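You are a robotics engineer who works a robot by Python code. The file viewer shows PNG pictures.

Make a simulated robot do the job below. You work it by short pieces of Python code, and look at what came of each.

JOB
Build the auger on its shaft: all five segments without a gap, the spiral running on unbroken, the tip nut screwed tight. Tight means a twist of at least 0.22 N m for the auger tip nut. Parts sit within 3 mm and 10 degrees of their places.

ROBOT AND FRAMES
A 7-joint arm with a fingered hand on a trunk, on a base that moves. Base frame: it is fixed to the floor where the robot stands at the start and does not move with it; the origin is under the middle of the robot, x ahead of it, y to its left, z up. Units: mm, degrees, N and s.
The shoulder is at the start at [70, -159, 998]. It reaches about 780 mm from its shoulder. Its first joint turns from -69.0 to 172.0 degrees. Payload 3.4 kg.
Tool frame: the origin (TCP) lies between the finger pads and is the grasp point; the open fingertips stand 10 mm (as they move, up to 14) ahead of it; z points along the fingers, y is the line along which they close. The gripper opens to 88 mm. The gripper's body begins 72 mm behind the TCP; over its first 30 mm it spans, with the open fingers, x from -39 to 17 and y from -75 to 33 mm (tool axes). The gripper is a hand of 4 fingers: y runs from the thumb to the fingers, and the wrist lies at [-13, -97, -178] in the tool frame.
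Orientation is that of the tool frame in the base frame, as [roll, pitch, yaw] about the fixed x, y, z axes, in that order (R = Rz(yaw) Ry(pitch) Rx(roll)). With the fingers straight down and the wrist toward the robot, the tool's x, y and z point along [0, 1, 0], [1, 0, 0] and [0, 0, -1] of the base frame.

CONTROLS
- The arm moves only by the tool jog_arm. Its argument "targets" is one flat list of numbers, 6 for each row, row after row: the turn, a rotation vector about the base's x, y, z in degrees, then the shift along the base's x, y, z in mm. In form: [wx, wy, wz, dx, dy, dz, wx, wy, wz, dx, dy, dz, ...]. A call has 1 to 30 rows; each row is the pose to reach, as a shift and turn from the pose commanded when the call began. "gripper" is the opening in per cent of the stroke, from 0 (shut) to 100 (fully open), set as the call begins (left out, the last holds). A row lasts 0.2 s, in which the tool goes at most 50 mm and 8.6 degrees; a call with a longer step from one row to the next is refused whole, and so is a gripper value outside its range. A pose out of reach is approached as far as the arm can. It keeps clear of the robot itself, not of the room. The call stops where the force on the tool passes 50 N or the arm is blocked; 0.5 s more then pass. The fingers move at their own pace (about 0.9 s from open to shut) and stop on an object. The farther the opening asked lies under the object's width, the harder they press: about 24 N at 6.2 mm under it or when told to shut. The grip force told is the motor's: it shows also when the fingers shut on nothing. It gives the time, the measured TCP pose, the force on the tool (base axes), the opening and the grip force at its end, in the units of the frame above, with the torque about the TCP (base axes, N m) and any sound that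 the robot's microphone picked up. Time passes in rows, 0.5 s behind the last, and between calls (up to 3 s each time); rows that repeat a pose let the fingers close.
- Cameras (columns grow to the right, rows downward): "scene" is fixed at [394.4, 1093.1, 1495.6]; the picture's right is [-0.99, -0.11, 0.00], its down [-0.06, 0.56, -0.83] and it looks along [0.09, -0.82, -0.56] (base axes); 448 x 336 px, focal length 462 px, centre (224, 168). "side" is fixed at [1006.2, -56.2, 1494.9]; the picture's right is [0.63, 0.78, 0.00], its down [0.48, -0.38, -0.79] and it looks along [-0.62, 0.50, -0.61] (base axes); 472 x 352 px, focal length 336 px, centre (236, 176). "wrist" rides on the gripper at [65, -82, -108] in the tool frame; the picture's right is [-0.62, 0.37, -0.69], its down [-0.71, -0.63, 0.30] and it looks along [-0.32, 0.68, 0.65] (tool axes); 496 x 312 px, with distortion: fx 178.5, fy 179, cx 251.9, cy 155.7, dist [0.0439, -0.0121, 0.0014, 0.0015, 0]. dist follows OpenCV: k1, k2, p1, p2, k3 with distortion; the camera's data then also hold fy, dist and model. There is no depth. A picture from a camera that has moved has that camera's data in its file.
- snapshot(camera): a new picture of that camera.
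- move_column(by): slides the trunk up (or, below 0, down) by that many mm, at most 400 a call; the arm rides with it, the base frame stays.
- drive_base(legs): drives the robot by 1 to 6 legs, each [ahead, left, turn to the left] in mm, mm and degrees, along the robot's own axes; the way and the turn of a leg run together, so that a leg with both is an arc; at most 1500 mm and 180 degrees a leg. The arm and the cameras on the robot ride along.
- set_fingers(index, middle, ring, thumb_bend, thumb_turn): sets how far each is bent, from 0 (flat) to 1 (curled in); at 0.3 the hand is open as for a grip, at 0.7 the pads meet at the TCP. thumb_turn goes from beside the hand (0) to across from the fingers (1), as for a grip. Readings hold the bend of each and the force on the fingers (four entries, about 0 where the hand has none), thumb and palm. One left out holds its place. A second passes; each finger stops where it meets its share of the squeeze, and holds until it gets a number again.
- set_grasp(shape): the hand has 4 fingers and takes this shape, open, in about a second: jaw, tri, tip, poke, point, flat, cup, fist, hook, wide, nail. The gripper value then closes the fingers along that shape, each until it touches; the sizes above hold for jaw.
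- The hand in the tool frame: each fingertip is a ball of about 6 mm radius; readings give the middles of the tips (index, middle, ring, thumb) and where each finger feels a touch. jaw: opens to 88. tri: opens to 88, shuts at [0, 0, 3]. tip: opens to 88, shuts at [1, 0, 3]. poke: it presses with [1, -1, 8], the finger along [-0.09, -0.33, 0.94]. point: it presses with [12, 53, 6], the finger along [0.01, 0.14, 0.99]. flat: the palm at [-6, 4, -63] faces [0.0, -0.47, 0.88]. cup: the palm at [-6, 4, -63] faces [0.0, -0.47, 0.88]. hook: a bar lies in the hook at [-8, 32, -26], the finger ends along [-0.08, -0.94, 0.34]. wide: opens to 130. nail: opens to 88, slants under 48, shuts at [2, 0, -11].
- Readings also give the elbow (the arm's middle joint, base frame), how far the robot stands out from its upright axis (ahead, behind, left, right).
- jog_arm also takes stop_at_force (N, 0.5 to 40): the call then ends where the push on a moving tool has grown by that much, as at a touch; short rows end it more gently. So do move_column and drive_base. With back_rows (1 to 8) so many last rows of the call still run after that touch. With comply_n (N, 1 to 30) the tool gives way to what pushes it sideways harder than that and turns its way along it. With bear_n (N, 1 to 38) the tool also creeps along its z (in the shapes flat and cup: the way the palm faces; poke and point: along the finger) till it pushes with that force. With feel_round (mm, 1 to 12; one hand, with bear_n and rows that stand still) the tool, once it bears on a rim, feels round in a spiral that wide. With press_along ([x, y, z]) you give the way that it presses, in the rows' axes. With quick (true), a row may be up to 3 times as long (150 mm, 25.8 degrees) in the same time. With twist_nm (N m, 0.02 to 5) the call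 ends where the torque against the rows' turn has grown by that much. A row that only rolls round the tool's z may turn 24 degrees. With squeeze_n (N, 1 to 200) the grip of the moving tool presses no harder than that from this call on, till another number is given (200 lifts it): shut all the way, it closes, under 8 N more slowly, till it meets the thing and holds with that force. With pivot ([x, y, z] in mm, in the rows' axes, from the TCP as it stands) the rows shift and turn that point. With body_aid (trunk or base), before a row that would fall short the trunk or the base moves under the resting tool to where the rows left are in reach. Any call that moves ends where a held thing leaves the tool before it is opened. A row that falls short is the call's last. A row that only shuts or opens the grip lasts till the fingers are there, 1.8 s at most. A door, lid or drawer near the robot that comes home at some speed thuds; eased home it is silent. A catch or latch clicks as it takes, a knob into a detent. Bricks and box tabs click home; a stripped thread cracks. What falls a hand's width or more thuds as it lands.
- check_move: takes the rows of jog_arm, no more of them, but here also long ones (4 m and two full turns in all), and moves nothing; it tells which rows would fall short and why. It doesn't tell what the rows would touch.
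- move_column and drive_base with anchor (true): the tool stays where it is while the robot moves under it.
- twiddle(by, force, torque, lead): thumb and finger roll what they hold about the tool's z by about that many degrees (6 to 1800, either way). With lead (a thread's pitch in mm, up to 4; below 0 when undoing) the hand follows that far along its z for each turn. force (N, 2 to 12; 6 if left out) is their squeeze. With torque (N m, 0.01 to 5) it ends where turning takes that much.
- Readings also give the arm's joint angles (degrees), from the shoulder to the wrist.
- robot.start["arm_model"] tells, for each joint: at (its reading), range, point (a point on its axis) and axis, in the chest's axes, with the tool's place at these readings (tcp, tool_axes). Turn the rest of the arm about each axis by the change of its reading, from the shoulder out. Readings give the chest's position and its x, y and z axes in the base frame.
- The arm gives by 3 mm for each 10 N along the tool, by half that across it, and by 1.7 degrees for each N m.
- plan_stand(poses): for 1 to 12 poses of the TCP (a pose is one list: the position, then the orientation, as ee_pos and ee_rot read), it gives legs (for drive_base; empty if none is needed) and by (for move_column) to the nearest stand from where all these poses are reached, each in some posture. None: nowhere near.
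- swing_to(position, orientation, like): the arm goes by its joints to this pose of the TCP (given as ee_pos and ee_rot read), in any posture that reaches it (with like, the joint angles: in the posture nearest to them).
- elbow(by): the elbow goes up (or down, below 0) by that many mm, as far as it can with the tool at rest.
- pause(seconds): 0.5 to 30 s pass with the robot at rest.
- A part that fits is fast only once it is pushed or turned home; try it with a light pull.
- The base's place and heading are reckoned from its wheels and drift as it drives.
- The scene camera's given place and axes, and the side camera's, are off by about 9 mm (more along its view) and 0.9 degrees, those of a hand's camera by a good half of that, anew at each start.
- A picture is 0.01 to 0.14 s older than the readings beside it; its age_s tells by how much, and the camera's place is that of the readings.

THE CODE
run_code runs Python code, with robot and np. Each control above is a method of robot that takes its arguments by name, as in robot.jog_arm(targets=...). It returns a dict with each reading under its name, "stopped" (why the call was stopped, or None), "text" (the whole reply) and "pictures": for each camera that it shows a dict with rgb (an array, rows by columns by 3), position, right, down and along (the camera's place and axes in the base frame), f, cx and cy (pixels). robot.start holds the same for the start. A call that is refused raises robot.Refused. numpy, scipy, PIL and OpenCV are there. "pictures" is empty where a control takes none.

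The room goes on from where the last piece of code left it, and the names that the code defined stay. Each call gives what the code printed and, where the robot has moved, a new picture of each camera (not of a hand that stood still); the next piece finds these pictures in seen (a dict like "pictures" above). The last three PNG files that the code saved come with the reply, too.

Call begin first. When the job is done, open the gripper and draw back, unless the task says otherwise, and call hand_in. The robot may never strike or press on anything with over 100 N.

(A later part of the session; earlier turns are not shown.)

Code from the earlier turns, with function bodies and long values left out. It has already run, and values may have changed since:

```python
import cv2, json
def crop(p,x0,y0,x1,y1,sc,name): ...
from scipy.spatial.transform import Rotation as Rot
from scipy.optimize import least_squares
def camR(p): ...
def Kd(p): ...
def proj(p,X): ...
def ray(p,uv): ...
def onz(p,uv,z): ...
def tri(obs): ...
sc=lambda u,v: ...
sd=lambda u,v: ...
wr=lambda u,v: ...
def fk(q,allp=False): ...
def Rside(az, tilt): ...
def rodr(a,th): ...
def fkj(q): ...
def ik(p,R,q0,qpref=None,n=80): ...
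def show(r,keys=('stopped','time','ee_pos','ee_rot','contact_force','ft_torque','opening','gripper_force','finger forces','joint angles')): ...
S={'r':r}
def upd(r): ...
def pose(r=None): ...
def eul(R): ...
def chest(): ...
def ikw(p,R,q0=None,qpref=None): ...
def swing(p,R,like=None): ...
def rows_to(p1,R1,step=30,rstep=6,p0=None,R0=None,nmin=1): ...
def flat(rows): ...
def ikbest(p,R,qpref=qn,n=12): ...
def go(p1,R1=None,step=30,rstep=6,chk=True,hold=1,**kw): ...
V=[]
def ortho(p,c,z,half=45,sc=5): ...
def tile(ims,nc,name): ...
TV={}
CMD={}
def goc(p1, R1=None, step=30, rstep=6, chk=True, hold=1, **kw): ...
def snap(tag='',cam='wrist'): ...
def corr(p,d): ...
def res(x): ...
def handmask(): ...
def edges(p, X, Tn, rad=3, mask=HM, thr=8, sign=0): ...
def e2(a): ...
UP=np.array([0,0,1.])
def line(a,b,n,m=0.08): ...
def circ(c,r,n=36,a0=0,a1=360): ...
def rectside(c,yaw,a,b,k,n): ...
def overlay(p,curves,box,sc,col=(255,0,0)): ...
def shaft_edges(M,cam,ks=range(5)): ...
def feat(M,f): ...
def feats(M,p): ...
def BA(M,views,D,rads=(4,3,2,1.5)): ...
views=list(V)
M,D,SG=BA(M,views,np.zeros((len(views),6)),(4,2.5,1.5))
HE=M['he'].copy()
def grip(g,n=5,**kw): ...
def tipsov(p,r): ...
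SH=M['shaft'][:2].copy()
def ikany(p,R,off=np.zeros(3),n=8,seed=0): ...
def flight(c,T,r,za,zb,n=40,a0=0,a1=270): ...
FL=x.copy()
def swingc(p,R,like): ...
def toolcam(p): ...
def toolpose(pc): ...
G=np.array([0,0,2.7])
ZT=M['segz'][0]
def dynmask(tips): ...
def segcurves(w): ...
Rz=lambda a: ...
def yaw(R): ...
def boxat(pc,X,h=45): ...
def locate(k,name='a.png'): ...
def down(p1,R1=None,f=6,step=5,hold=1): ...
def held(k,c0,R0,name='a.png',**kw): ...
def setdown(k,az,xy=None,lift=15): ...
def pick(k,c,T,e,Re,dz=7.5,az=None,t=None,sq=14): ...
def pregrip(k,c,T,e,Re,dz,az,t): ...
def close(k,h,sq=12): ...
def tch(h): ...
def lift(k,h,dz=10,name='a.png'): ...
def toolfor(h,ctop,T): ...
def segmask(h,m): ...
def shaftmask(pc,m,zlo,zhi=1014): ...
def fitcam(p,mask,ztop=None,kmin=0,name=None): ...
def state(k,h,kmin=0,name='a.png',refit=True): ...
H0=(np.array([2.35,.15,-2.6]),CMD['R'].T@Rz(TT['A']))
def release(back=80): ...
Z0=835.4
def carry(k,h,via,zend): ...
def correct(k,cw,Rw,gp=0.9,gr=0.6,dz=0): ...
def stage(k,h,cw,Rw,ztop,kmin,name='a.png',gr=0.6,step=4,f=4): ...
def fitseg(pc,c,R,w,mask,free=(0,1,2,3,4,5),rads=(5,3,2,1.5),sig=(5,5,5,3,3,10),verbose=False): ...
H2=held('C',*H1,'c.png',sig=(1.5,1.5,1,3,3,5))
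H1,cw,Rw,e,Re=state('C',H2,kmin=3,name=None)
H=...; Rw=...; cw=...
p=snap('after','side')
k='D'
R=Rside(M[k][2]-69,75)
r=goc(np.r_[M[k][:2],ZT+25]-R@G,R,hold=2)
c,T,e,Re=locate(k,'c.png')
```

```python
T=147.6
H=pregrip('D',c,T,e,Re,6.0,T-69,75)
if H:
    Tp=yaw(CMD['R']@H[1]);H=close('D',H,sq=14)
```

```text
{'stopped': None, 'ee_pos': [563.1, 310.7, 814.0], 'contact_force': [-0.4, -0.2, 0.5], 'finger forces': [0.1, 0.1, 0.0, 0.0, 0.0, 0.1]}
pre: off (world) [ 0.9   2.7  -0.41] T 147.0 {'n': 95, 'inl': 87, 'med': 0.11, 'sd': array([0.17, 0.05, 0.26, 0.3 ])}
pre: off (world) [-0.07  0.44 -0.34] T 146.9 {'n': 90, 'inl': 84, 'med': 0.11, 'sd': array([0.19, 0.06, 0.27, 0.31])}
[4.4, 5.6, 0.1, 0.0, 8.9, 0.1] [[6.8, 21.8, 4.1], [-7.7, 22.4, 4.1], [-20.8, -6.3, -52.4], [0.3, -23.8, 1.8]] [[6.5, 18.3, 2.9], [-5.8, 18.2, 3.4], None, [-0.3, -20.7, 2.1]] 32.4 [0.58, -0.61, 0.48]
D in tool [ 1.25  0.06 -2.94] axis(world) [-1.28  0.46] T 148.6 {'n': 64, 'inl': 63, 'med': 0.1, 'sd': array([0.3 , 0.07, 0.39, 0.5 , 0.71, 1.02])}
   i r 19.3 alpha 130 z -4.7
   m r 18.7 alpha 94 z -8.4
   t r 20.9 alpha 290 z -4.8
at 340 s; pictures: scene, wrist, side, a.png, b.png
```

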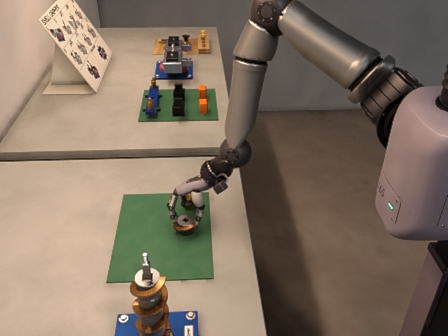

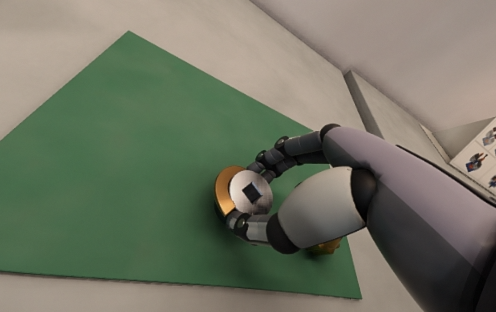

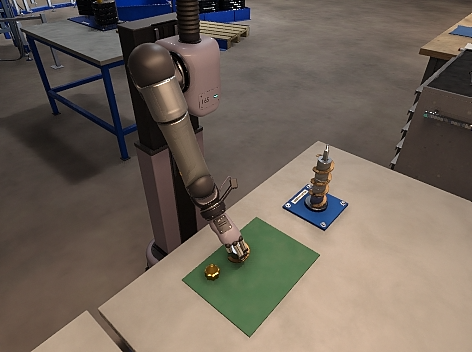

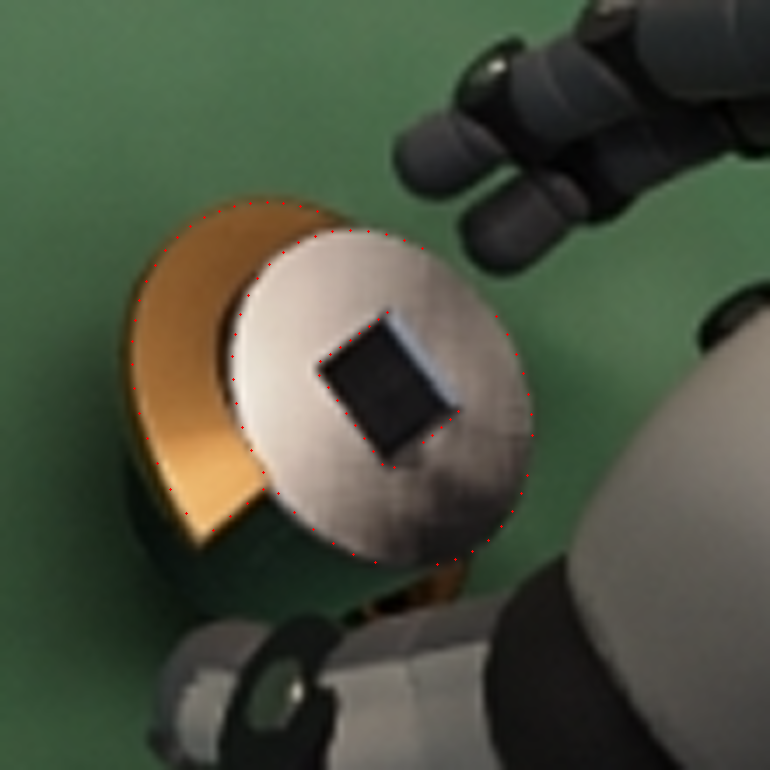

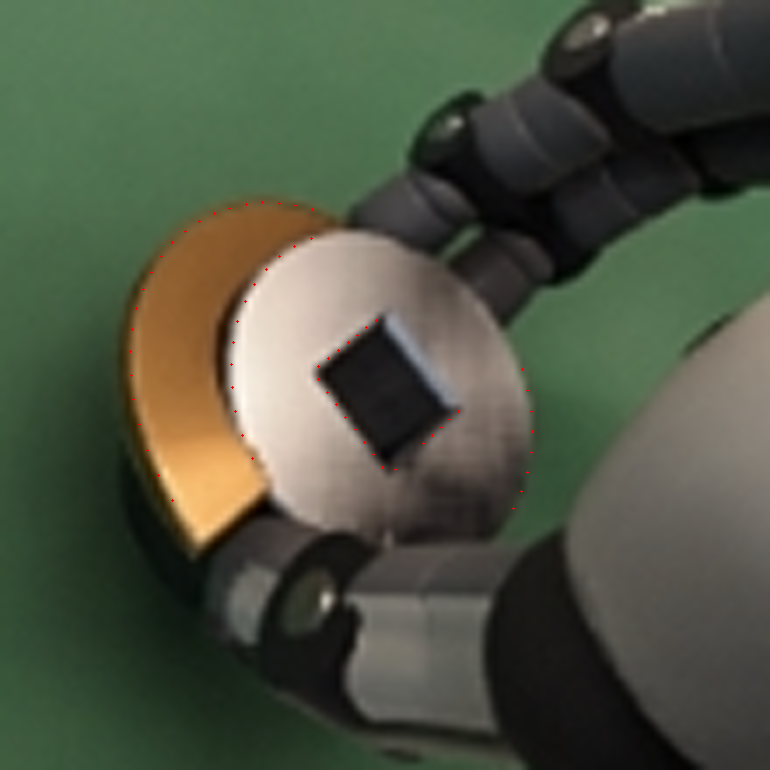

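```python
H=(H[0],CMD['R'].T@Rz(147.4))
H1=lift('D',H)
S['bottom']=True
if carry('D',H,[620,500,1065],995):
    H2=held('D',*H,'a.png',sig=(1.5,1.5,1,3,3,5));tch(H2)
    H1,cw,Rw,e,Re=state('D',H2,kmin=4,name='b.png')
```

```text
[0.2, 0.16, -2.56] [5.9, 6.7, 0.0, 0.1, 12.6, 0.0] 30.6
D in tool [ 1.32 -0.37 -2.7 ] axis(world) [-0.75 -1.35] T 147.6 {'n': 64, 'inl': 62, 'med': 0.11, 'sd': array([0.32, 0.07, 0.43, 0.5 , 0.62, 0.99])}
   i r 19.3 alpha 129 z -4.2
   m r 19.8 alpha 88 z -9.4
   t r 19.7 alpha 292 z -5.0
[ 562.14  626.87 1058.84] [180.0, -14.999999999999996, 31.099999999999987]
every row is in reach
fingertips at the last pose, as now bent (base frame): [[580.0, 613.0, 987.0], [568.0, 606.0, 983.0], [531.0, 612.0, 1037.0], [551.0, 649.0, 988.0]]
{'stopped': None, 'time': 351.7, 'ee_pos': [564.0, 627.5, 1055.8], 'ee_rot': [179.7, -15.2, 31.1], 'contact_force': [0.2, -0.5, -3.8], 'ft_torque': [0.03, -0.03, -0.02], 'opening': 31.0, 'gripper_force': 13.5, 'finger forces': [6.4, 7.2, 0.0, 0.0, 13.2, 0.0], 'joint angles': [139.5, -11.8, 47.5, 83.0, 116.2, 78.7, -36.7]}
D in tool [ 1.62 -0.75 -2.95] axis(world) [-3.69 -1.12] T 101.7 {'n': 68, 'inl': 54, 'med': 0.17, 'sd': array([0.27, 0.09, 0.38, 0.46, 0.33, 1.16])}
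   i r 18.2 alpha 126 z -5.6
   m r 19.1 alpha 90 z -7.7
   t r 19.0 alpha 291 z -5.0
cam d [ 0.09 -0.44  0.41  0.16  0.07  0.03] 71 0.04 | seg in tool [ 1.62 -0.75 -2.94] dR [0.02 0.01 0.12] 56 69 0.16
  top-SH [1.91 1.14] z 1059.6 bottom-SH [4.11 1.57] lean [-3.93 -0.77] dT 1.9 tool-cmd [ 2.04  0.25 -2.48]
at 352 s; pictures: scene, wrist, side, a.png, b.png
```

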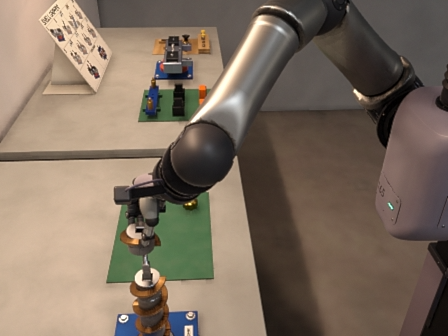

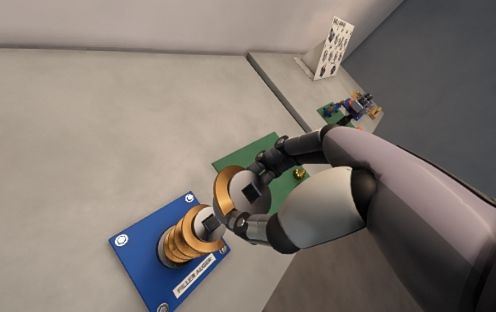

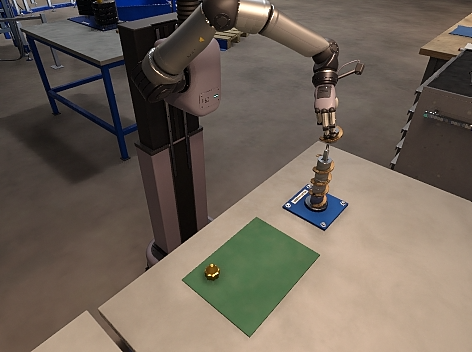

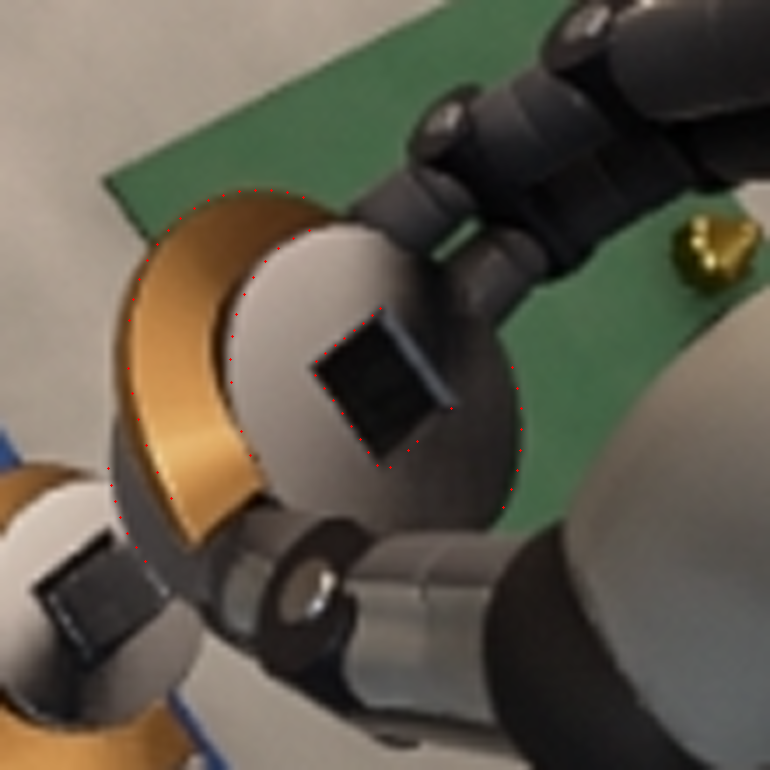

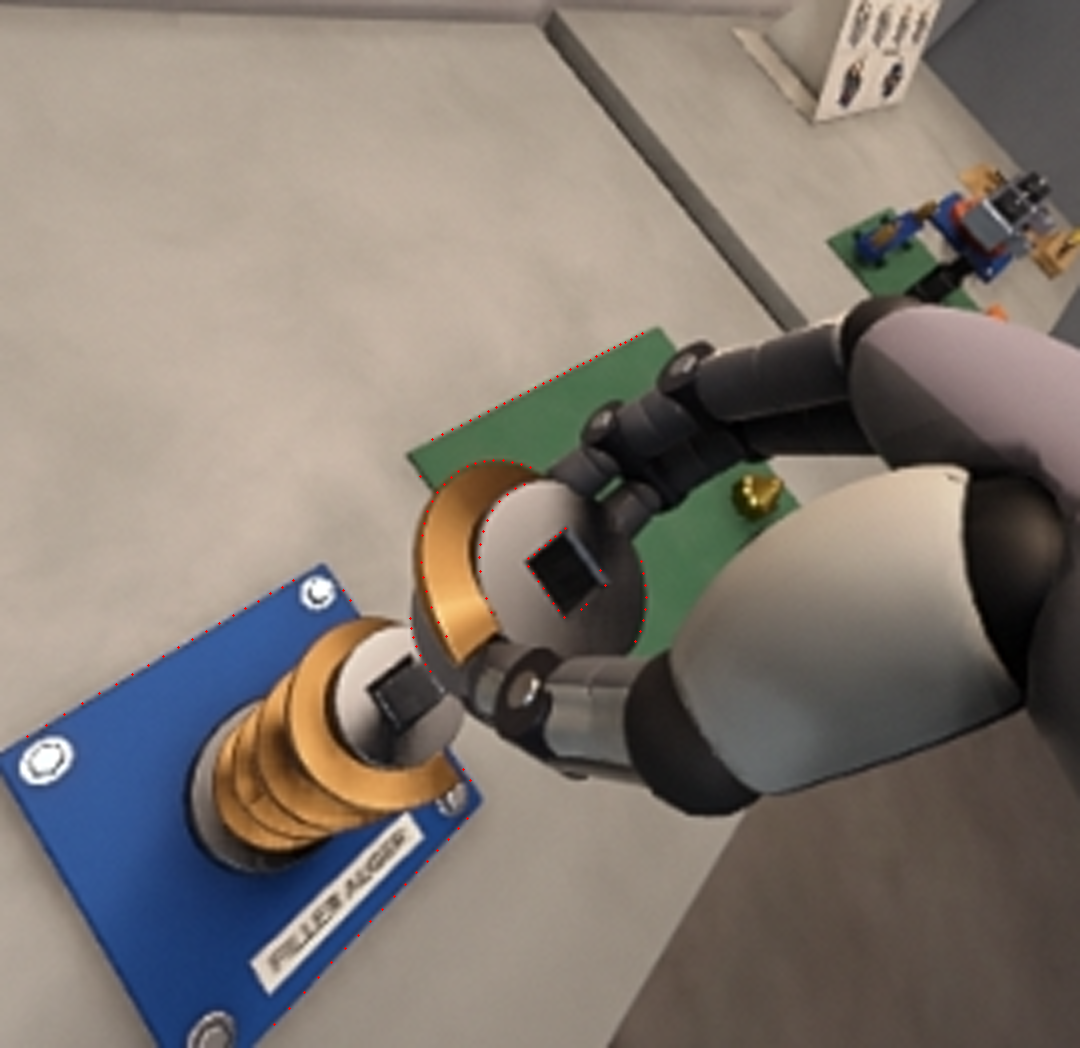

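```python
H,cw,Rw,e,Re=stage('D',H1,cw,Rw,1050,4,None,gr=0.7)
if not S['r']['stopped']: H,cw,Rw,e,Re=stage('D',H,cw,Rw,1032,4,'a.png',gr=0.4,step=2)
if not S['r']['stopped']: H,cw,Rw,e,Re=stage('D',H,cw,Rw,1016,4,'b.png',gr=0.3,step=1.5,f=5)
```

```text
None [0.29, -0.06, -3.21] [0.0, -0.2, -3.2] [6.2, 7.3, 0.0, 0.0, 13.1, 0.0]
cam d [ 0.55 -0.18  1.33 -0.02 -0.01  0.01] 82 0.06 | seg in tool [ 1.96 -1.28 -3.58] dR [ 0.35 -0.23 -0.21] 55 67 0.16
  top-SH [0.34 0.05] z 1051.5 bottom-SH [0.57 0.43] lean [-0.4  -0.68] dT 0.5 tool-cmd [ 2.45 -0.36 -1.85]
None [0.25, -0.32, -3.06] [-0.5, -0.2, -2.2] [5.1, 8.2, 0.1, 0.0, 13.1, 0.0]
cam d [ 1.89 -0.83  0.47  0.04 -0.17 -0.01] 82 0.06 | seg in tool [ 1.64 -1.18 -3.46] dR [1.39 0.15 0.06] 58 67 0.13
  top-SH [-0.67 -0.04] z 1031.5 bottom-SH [-1.18  0.16] lean [ 0.92 -0.36] dT 0.5 tool-cmd [ 2.03 -0.05 -2.2 ]
None [1.37, 0.57, -2.49] [1.3, 0.2, -2.5] [5.7, 7.7, 0.0, 0.0, 13.1, 0.0]
cam d [ 2.38 -0.9  -0.21 -0.   -0.18  0.01] 83 0.05 | seg in tool [ 1.76 -1.04 -3.13] dR [-2.59 -0.63 -0.46] 45 60 0.16
  top-SH [-0.7  -1.03] z 1014.8 bottom-SH [ 0.19 -0.49] lean [-1.59 -0.97] dT -0.4 tool-cmd [ 0.95 -0.99 -3.08]
at 361 s; pictures: scene, wrist, side, a.png, b.png
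```

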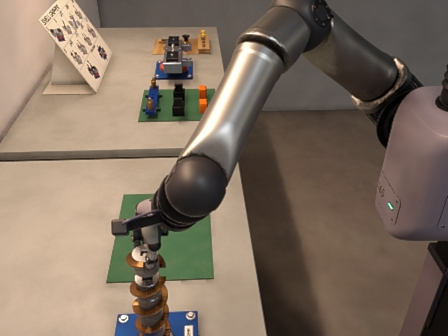

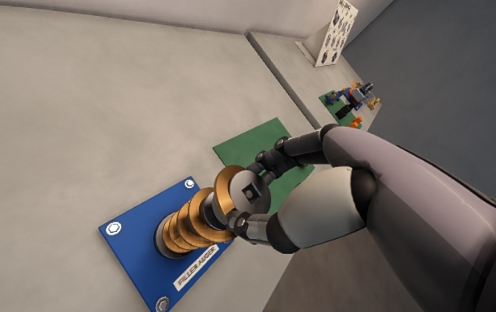

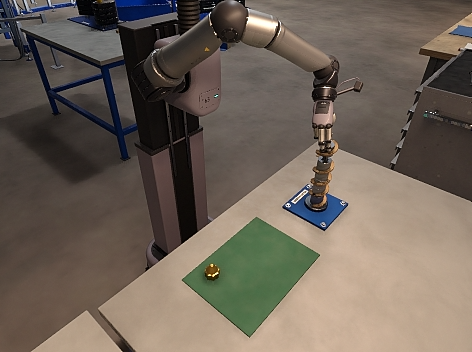

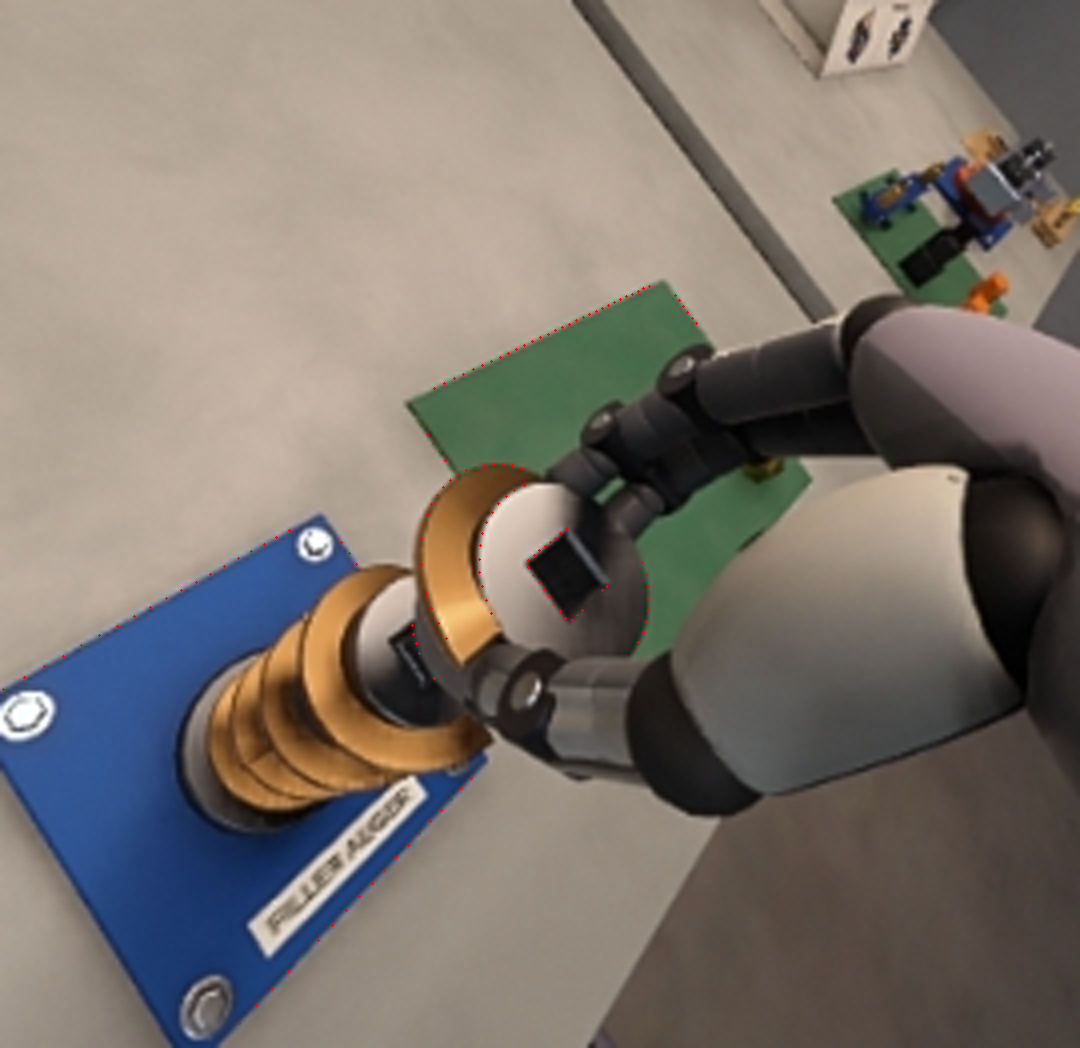

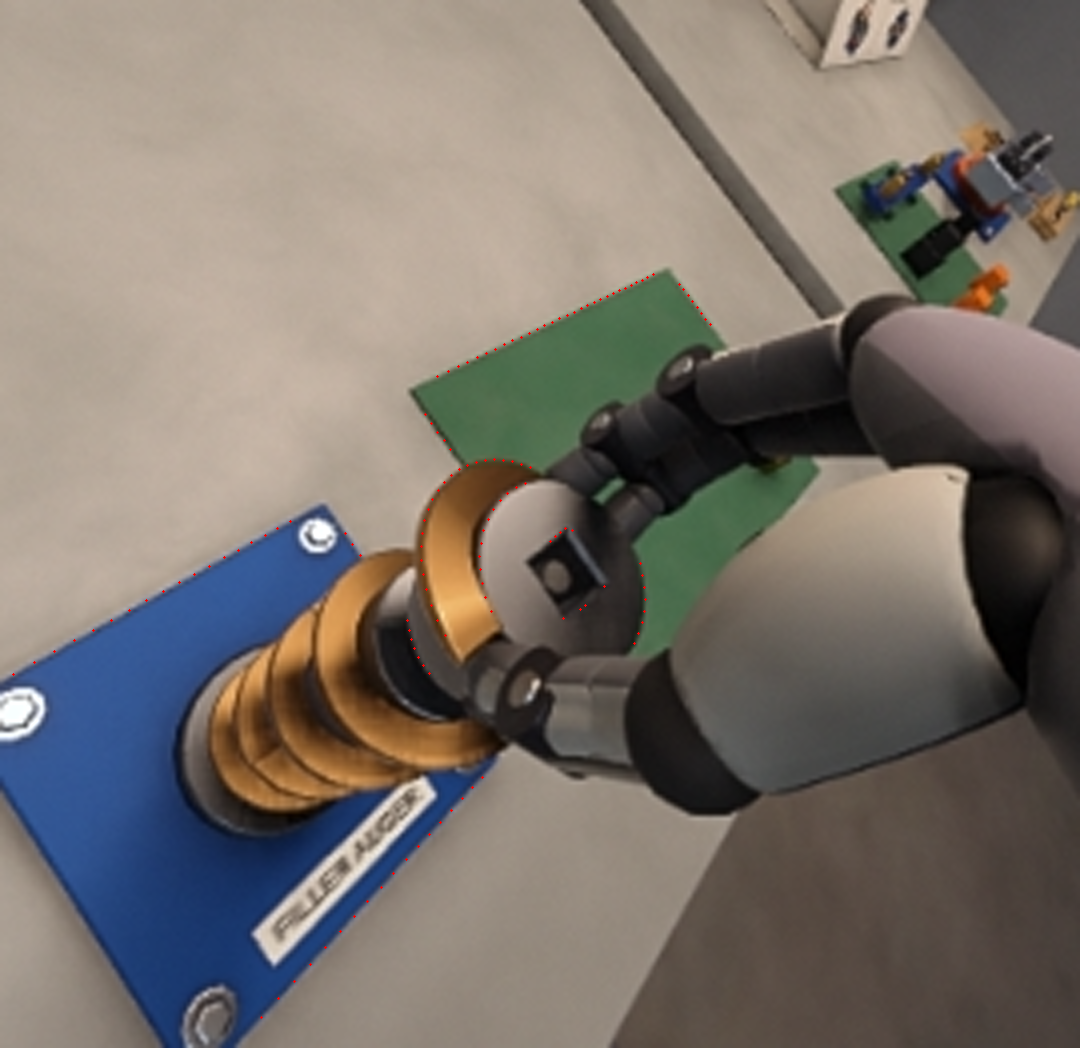

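```python
r=goc(CMD['p']+[0.7,0.7,-1.5],hold=1,stop_at_force=5)
r=down(CMD['p']-UP*(cw[2]-1.5-(Z0+160)+2.5),f=6,step=1.5,hold=3);show(r);print(r.get('mean force'))
H,cw,Rw,e,Re=state('D',H,kmin=4,name='b.png')
```

```text
{'stopped': None, 'time': 365.0, 'ee_pos': [561.2, 626.7, 992.0], 'ee_rot': [-179.6, -12.1, 29.2], 'contact_force': [0.6, 1.0, 2.3], 'ft_torque': [-0.03, -0.04, -0.01], 'opening': 29.7, 'gripper_force': 13.9, 'finger forces': [6.5, 7.2, 0.0, 0.0, 13.6, 0.0], 'joint angles': [130.8, -13.6, 46.0, 82.2, 113.2, 77.6, -31.9]}
[0.9, 0.76, 2.18]
cam d [ 1.1  -0.09 -0.24 -0.07 -0.2   0.01] 85 0.06 | seg in tool [ 1.97 -1.24 -3.74] dR [ 0.36 -0.27 -3.3 ] 46 53 0.16
  top-SH [-0.61 -0.69] z 996.2 bottom-SH [ 0.12 -0.05] lean [-1.31 -1.15] dT -3.7 tool-cmd [ 0.37 -1.56 -0.45]
at 365 s; pictures: scene, wrist, side, b.png
```

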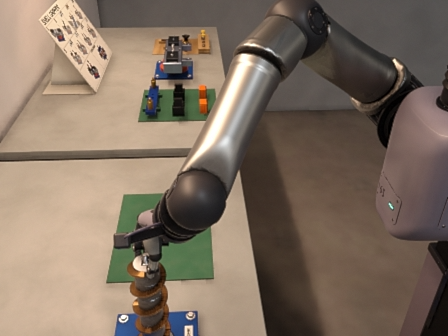

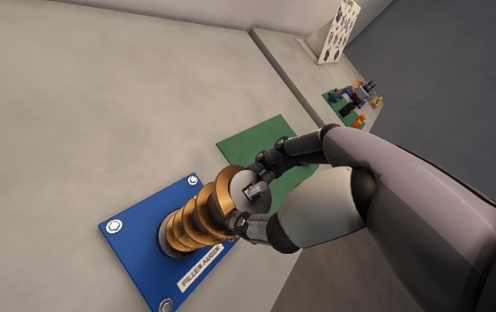

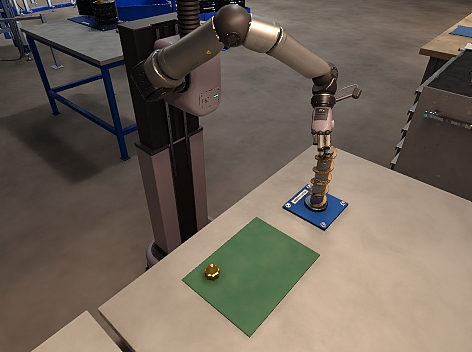

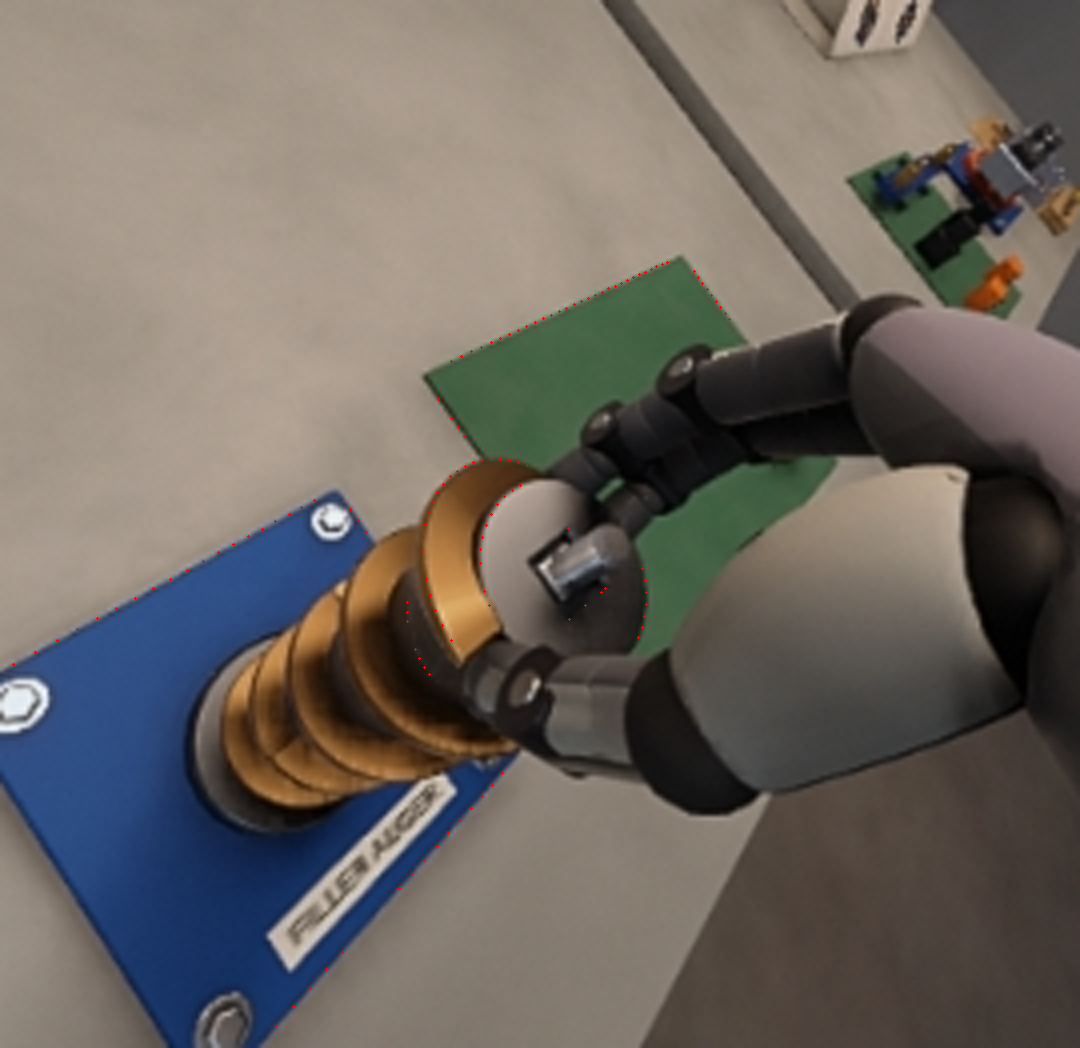

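```python
release(70)
p=snap('after');crop(p,30,60,300,312,4,'a.png')
# unwrap the stud from earlier close views
ims=[]
for tag,j in (('stA',-3),('stE',-1),('stA',-4)):
    p=[v for v in V if v['tag']==tag][j]
    pc,d,X,med=fitcam(p,segmask((np.array([2.4,-.5,-2.6]),H0[1]),dynmask([[7,21,3],[-7,22,3],[-21,-5,-55],[0,-23,2]])),880,1)
    u=pc['position'][:2]-SH;u/=np.linalg.norm(u);v=np.array([-u[1],u[0]])
    zz=np.arange(1020,985,-0.05);ss=np.arange(-10,10,0.05)
    Sg,Zg=np.meshgrid(ss,zz);P=np.c_[SH[0]+Sg.ravel()*v[0],SH[1]+Sg.ravel()*v[1],Zg.ravel()]
    uv=proj(pc,P).astype(np.float32)-0.5
    im=cv2.remap(p['rgb'],uv[:,0].reshape(Sg.shape),uv[:,1].reshape(Sg.shape),cv2.INTER_CUBIC).copy()
    for z in range(985,1021,5):
        cv2.line(im,(0,int((1020-z)*20)),(40,int((1020-z)*20)),(255,0,0),1);cv2.putText(im,str(z),(42,int((1020-z)*20)),0,.5,(255,0,0))
    ims.append(im);print(pc['position'],med)
tile(ims,3,'b.png')
```

```text
65.6 [0.0, 0.0, 0.0, 0.0, 0.0, 0.0] [0.4, 0.3, 0.0]
{'stopped': None, 'time': 372.9, 'ee_pos': [497.0, 587.8, 1025.8], 'ee_rot': [-179.5, -12.1, 29.2], 'contact_force': [-0.1, -0.1, -0.4], 'ft_torque': [0.03, 0.0, -0.03], 'opening': 65.6, 'gripper_force': 0.1, 'finger forces': [0.0, 0.1, 0.0, 0.1, 0.1, 0.0], 'joint angles': [142.9, -5.3, 51.8, 102.7, 115.4, 78.1, -24.3]}
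[ 530.34  696.87 1005.19] 0.04
[ 507.98  572.92 1016.41] 0.1
[ 530.85  697.58 1022.57] 0.08
at 373 s; pictures: scene, wrist, side, a.png, b.png
```

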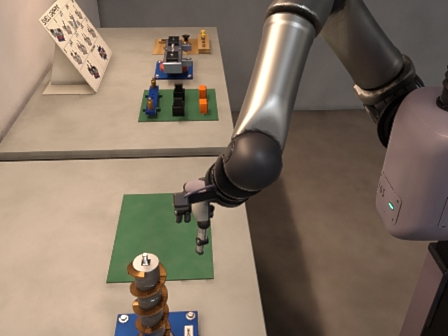

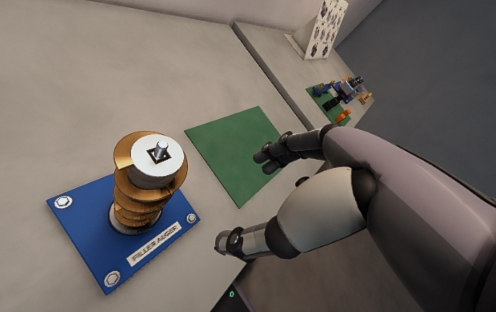

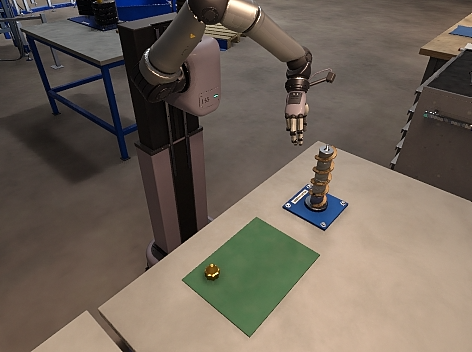

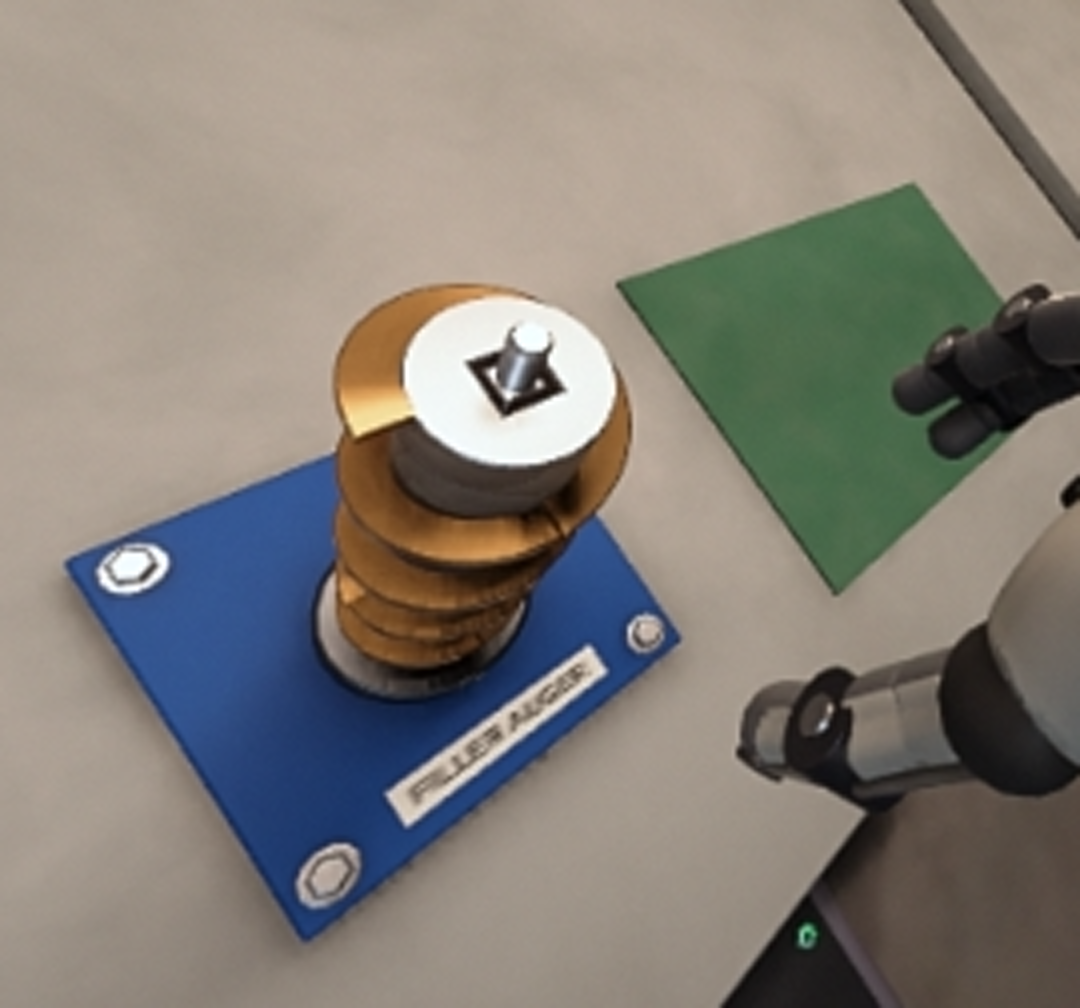

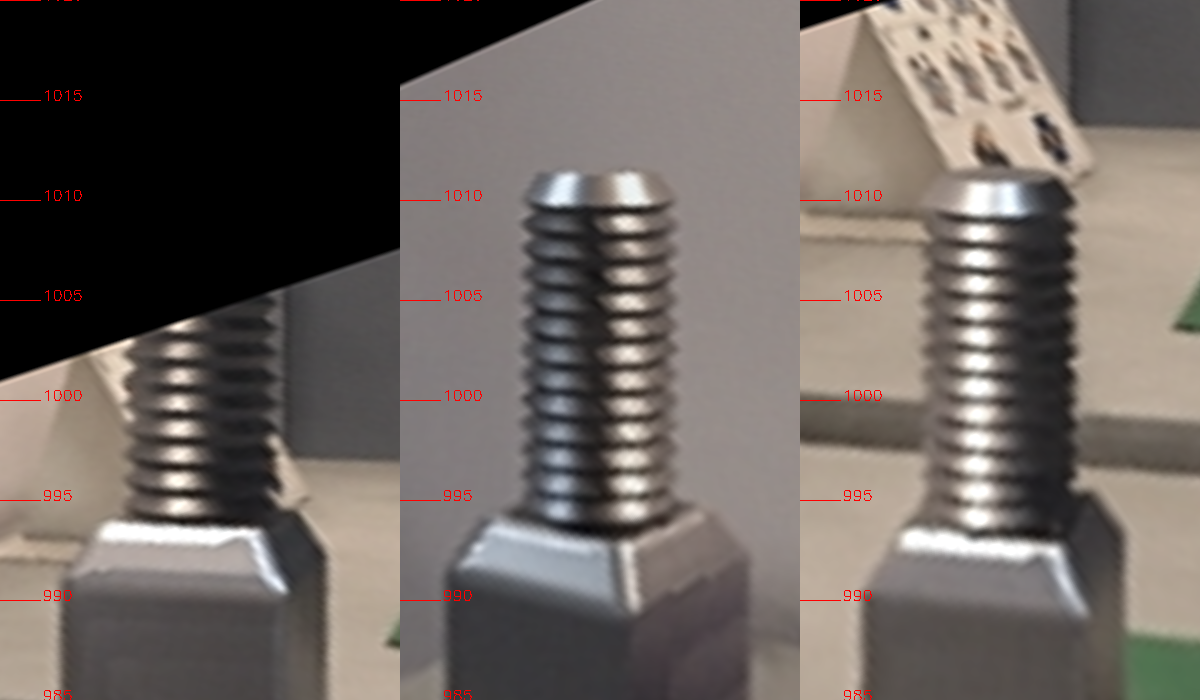

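```python
S['bottom']=False
goc([520,470,1030],step=20)
goc([600,380,930],Rside(70,75),step=25,rstep=5);show(S['r'])
NV=[]
for pp,az,t in [([600,330,850],70,75),([640,290,830],95,90),([572,226,860],70,90)]:
    if pp[2]>850: goc(np.r_[CMD['p'][:2],860])
    r=goc(pp,Rside(az,t),step=20,rstep=5,hold=2);show(r,('stopped','ee_pos','joint angles'))
    NV.append(snap('nut'))
N0=np.array([571,226.])
def elev(pc,c,z0,z1,half=25,sc=10):
    u=pc['position'][:2]-c;u/=np.linalg.norm(u);v=np.array([-u[1],u[0]])
    zz=np.arange(z1,z0,-1/sc);ss=np.arange(-half,half,1/sc)
    Sg,Zg=np.meshgrid(ss,zz);P=np.c_[c[0]+Sg.ravel()*v[0],c[1]+Sg.ravel()*v[1],Zg.ravel()]
    uv=proj(pc,P).astype(np.float32)-0.5
    im=cv2.remap(pc['rgb'],uv[:,0].reshape(Sg.shape),uv[:,1].reshape(Sg.shape),cv2.INTER_CUBIC).copy()
    for z in range(int(z0),int(z1),5):
        cv2.line(im,(0,int((z1-z)*sc)),(20,int((z1-z)*sc)),(255,0,0),1);cv2.putText(im,str(z),(22,int((z1-z)*sc)),0,.45,(255,0,0))
    return im
AV=NV+[TV['N'],TV['D'],[v for v in V if v['tag']=='heldA'][0]]
ims=[]
for p in AV:
    pc=corr(p,HE);ims.append(overlay(pc,[np.r_[N0,784][None],np.r_[N0,826][None]],boxat(pc,np.r_[N0,805],55),4.5));print(pc['position'],boxat(pc,np.r_[N0,805],55))
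tile(ims,3,'a.png')
```

```text
{'stopped': None, 'time': 377.4, 'ee_pos': [602.3, 379.4, 928.1], 'ee_rot': [-180.0, -15.0, 70.0], 'contact_force': [-0.2, -0.3, 0.1], 'ft_torque': [0.02, -0.02, -0.04], 'opening': 65.6, 'gripper_force': 0.0, 'finger forces': [0.0, 0.1, 0.1, 0.0, 0.1, 0.0], 'joint angles': [141.6, 34.1, 14.2, 121.7, 50.3, 35.5, -44.7]}
{'stopped': None, 'ee_pos': [599.8, 331.3, 848.4], 'joint angles': [128.3, 44.3, 12.9, 117.2, 29.6, 36.4, -38.2]}
{'stopped': None, 'ee_pos': [639.8, 289.3, 826.0], 'joint angles': [124.6, 35.4, 5.1, 101.3, 21.9, 16.0, -53.2]}
{'stopped': None, 'ee_pos': [571.2, 226.1, 857.2], 'joint angles': [141.2, 39.0, -8.0, 119.8, 31.9, 31.4, -45.4]}
[542.02 393.31 963.74] (np.int64(259), 202, np.int64(369), 312)
[558.74 346.8  928.72] (np.int64(184), 202, np.int64(294), 312)
[519.83 312.41 959.65] (np.int64(158), np.int64(148), np.int64(268), np.int64(258))
[565.01 235.27 968.48] (np.int64(28), np.int64(173), np.int64(138), np.int64(283))
[557.84 322.16 969.1 ] (np.int64(150), np.int64(153), np.int64(260), np.int64(263))
[580.9  189.37 916.22] (np.int64(20), np.int64(98), np.int64(130), np.int64(208))
at 384 s; pictures: scene, wrist, side, a.png
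```

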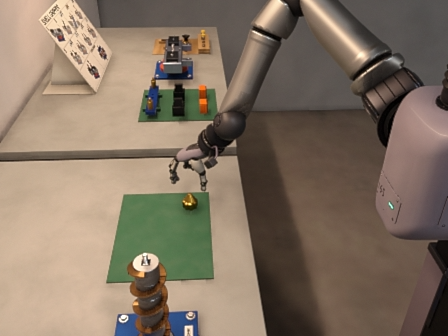

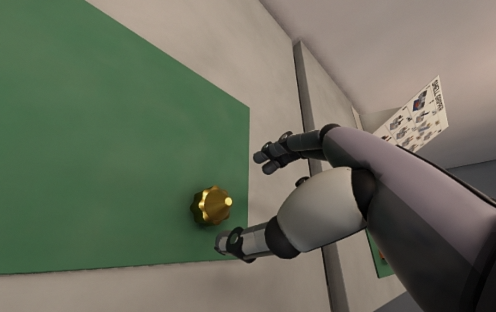

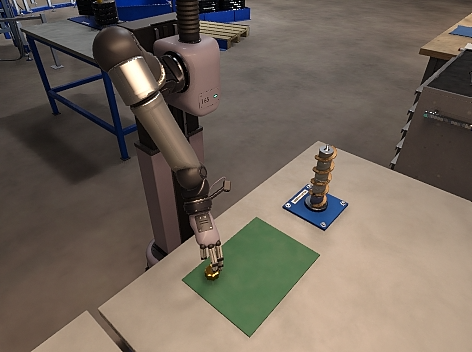

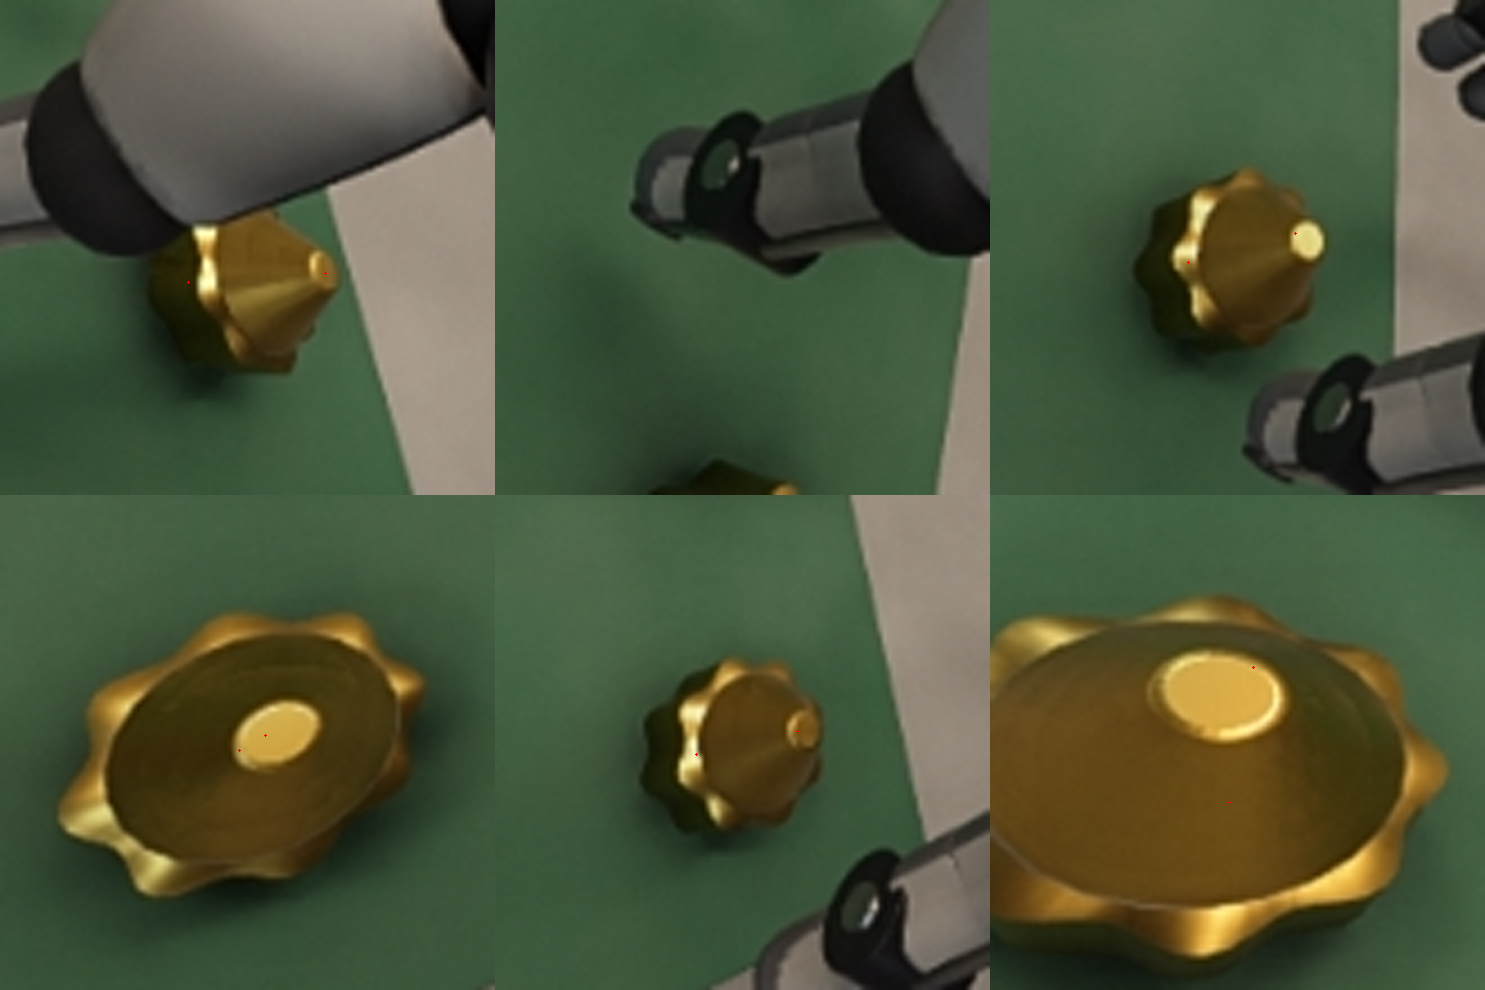

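```python
pk={0:(320,270),2:(317,240),3:(278,240),4:(307,234),5:(230,200)}
def cam_of(p):
    for j,v in enumerate(views):
        if v is p:return corr(p,HE+D[j])
    return corr(p,HE)
ob=[]
for j,(u,v) in pk.items():
    b=boxat(corr(AV[j],HE),np.r_[N0,805],55);ob.append((cam_of(AV[j]),(b[0]+u/4.5,b[1]+v/4.5)))
NT,er=tri(ob);print(NT,er)
tile([ortho(cam_of(AV[3]),NT,804,25,10),ortho(cam_of(AV[5]),NT,804,25,10),ortho(cam_of(AV[2]),NT,804,25,10),elev(cam_of(AV[0]),NT[:2],770,830),elev(cam_of(AV[4]),NT[:2],770,830),elev(cam_of(AV[2]),NT[:2],770,830)],3,'a.png')
```

```text
[570.99 223.63 823.9 ] [array([1.3, 1.2]), array([-1.8, -0.2]), array([ 0.6, -0.3]), array([0.7, 0.1]), array([3.9, 1. ])]
at 384 s; pictures: a.png
```

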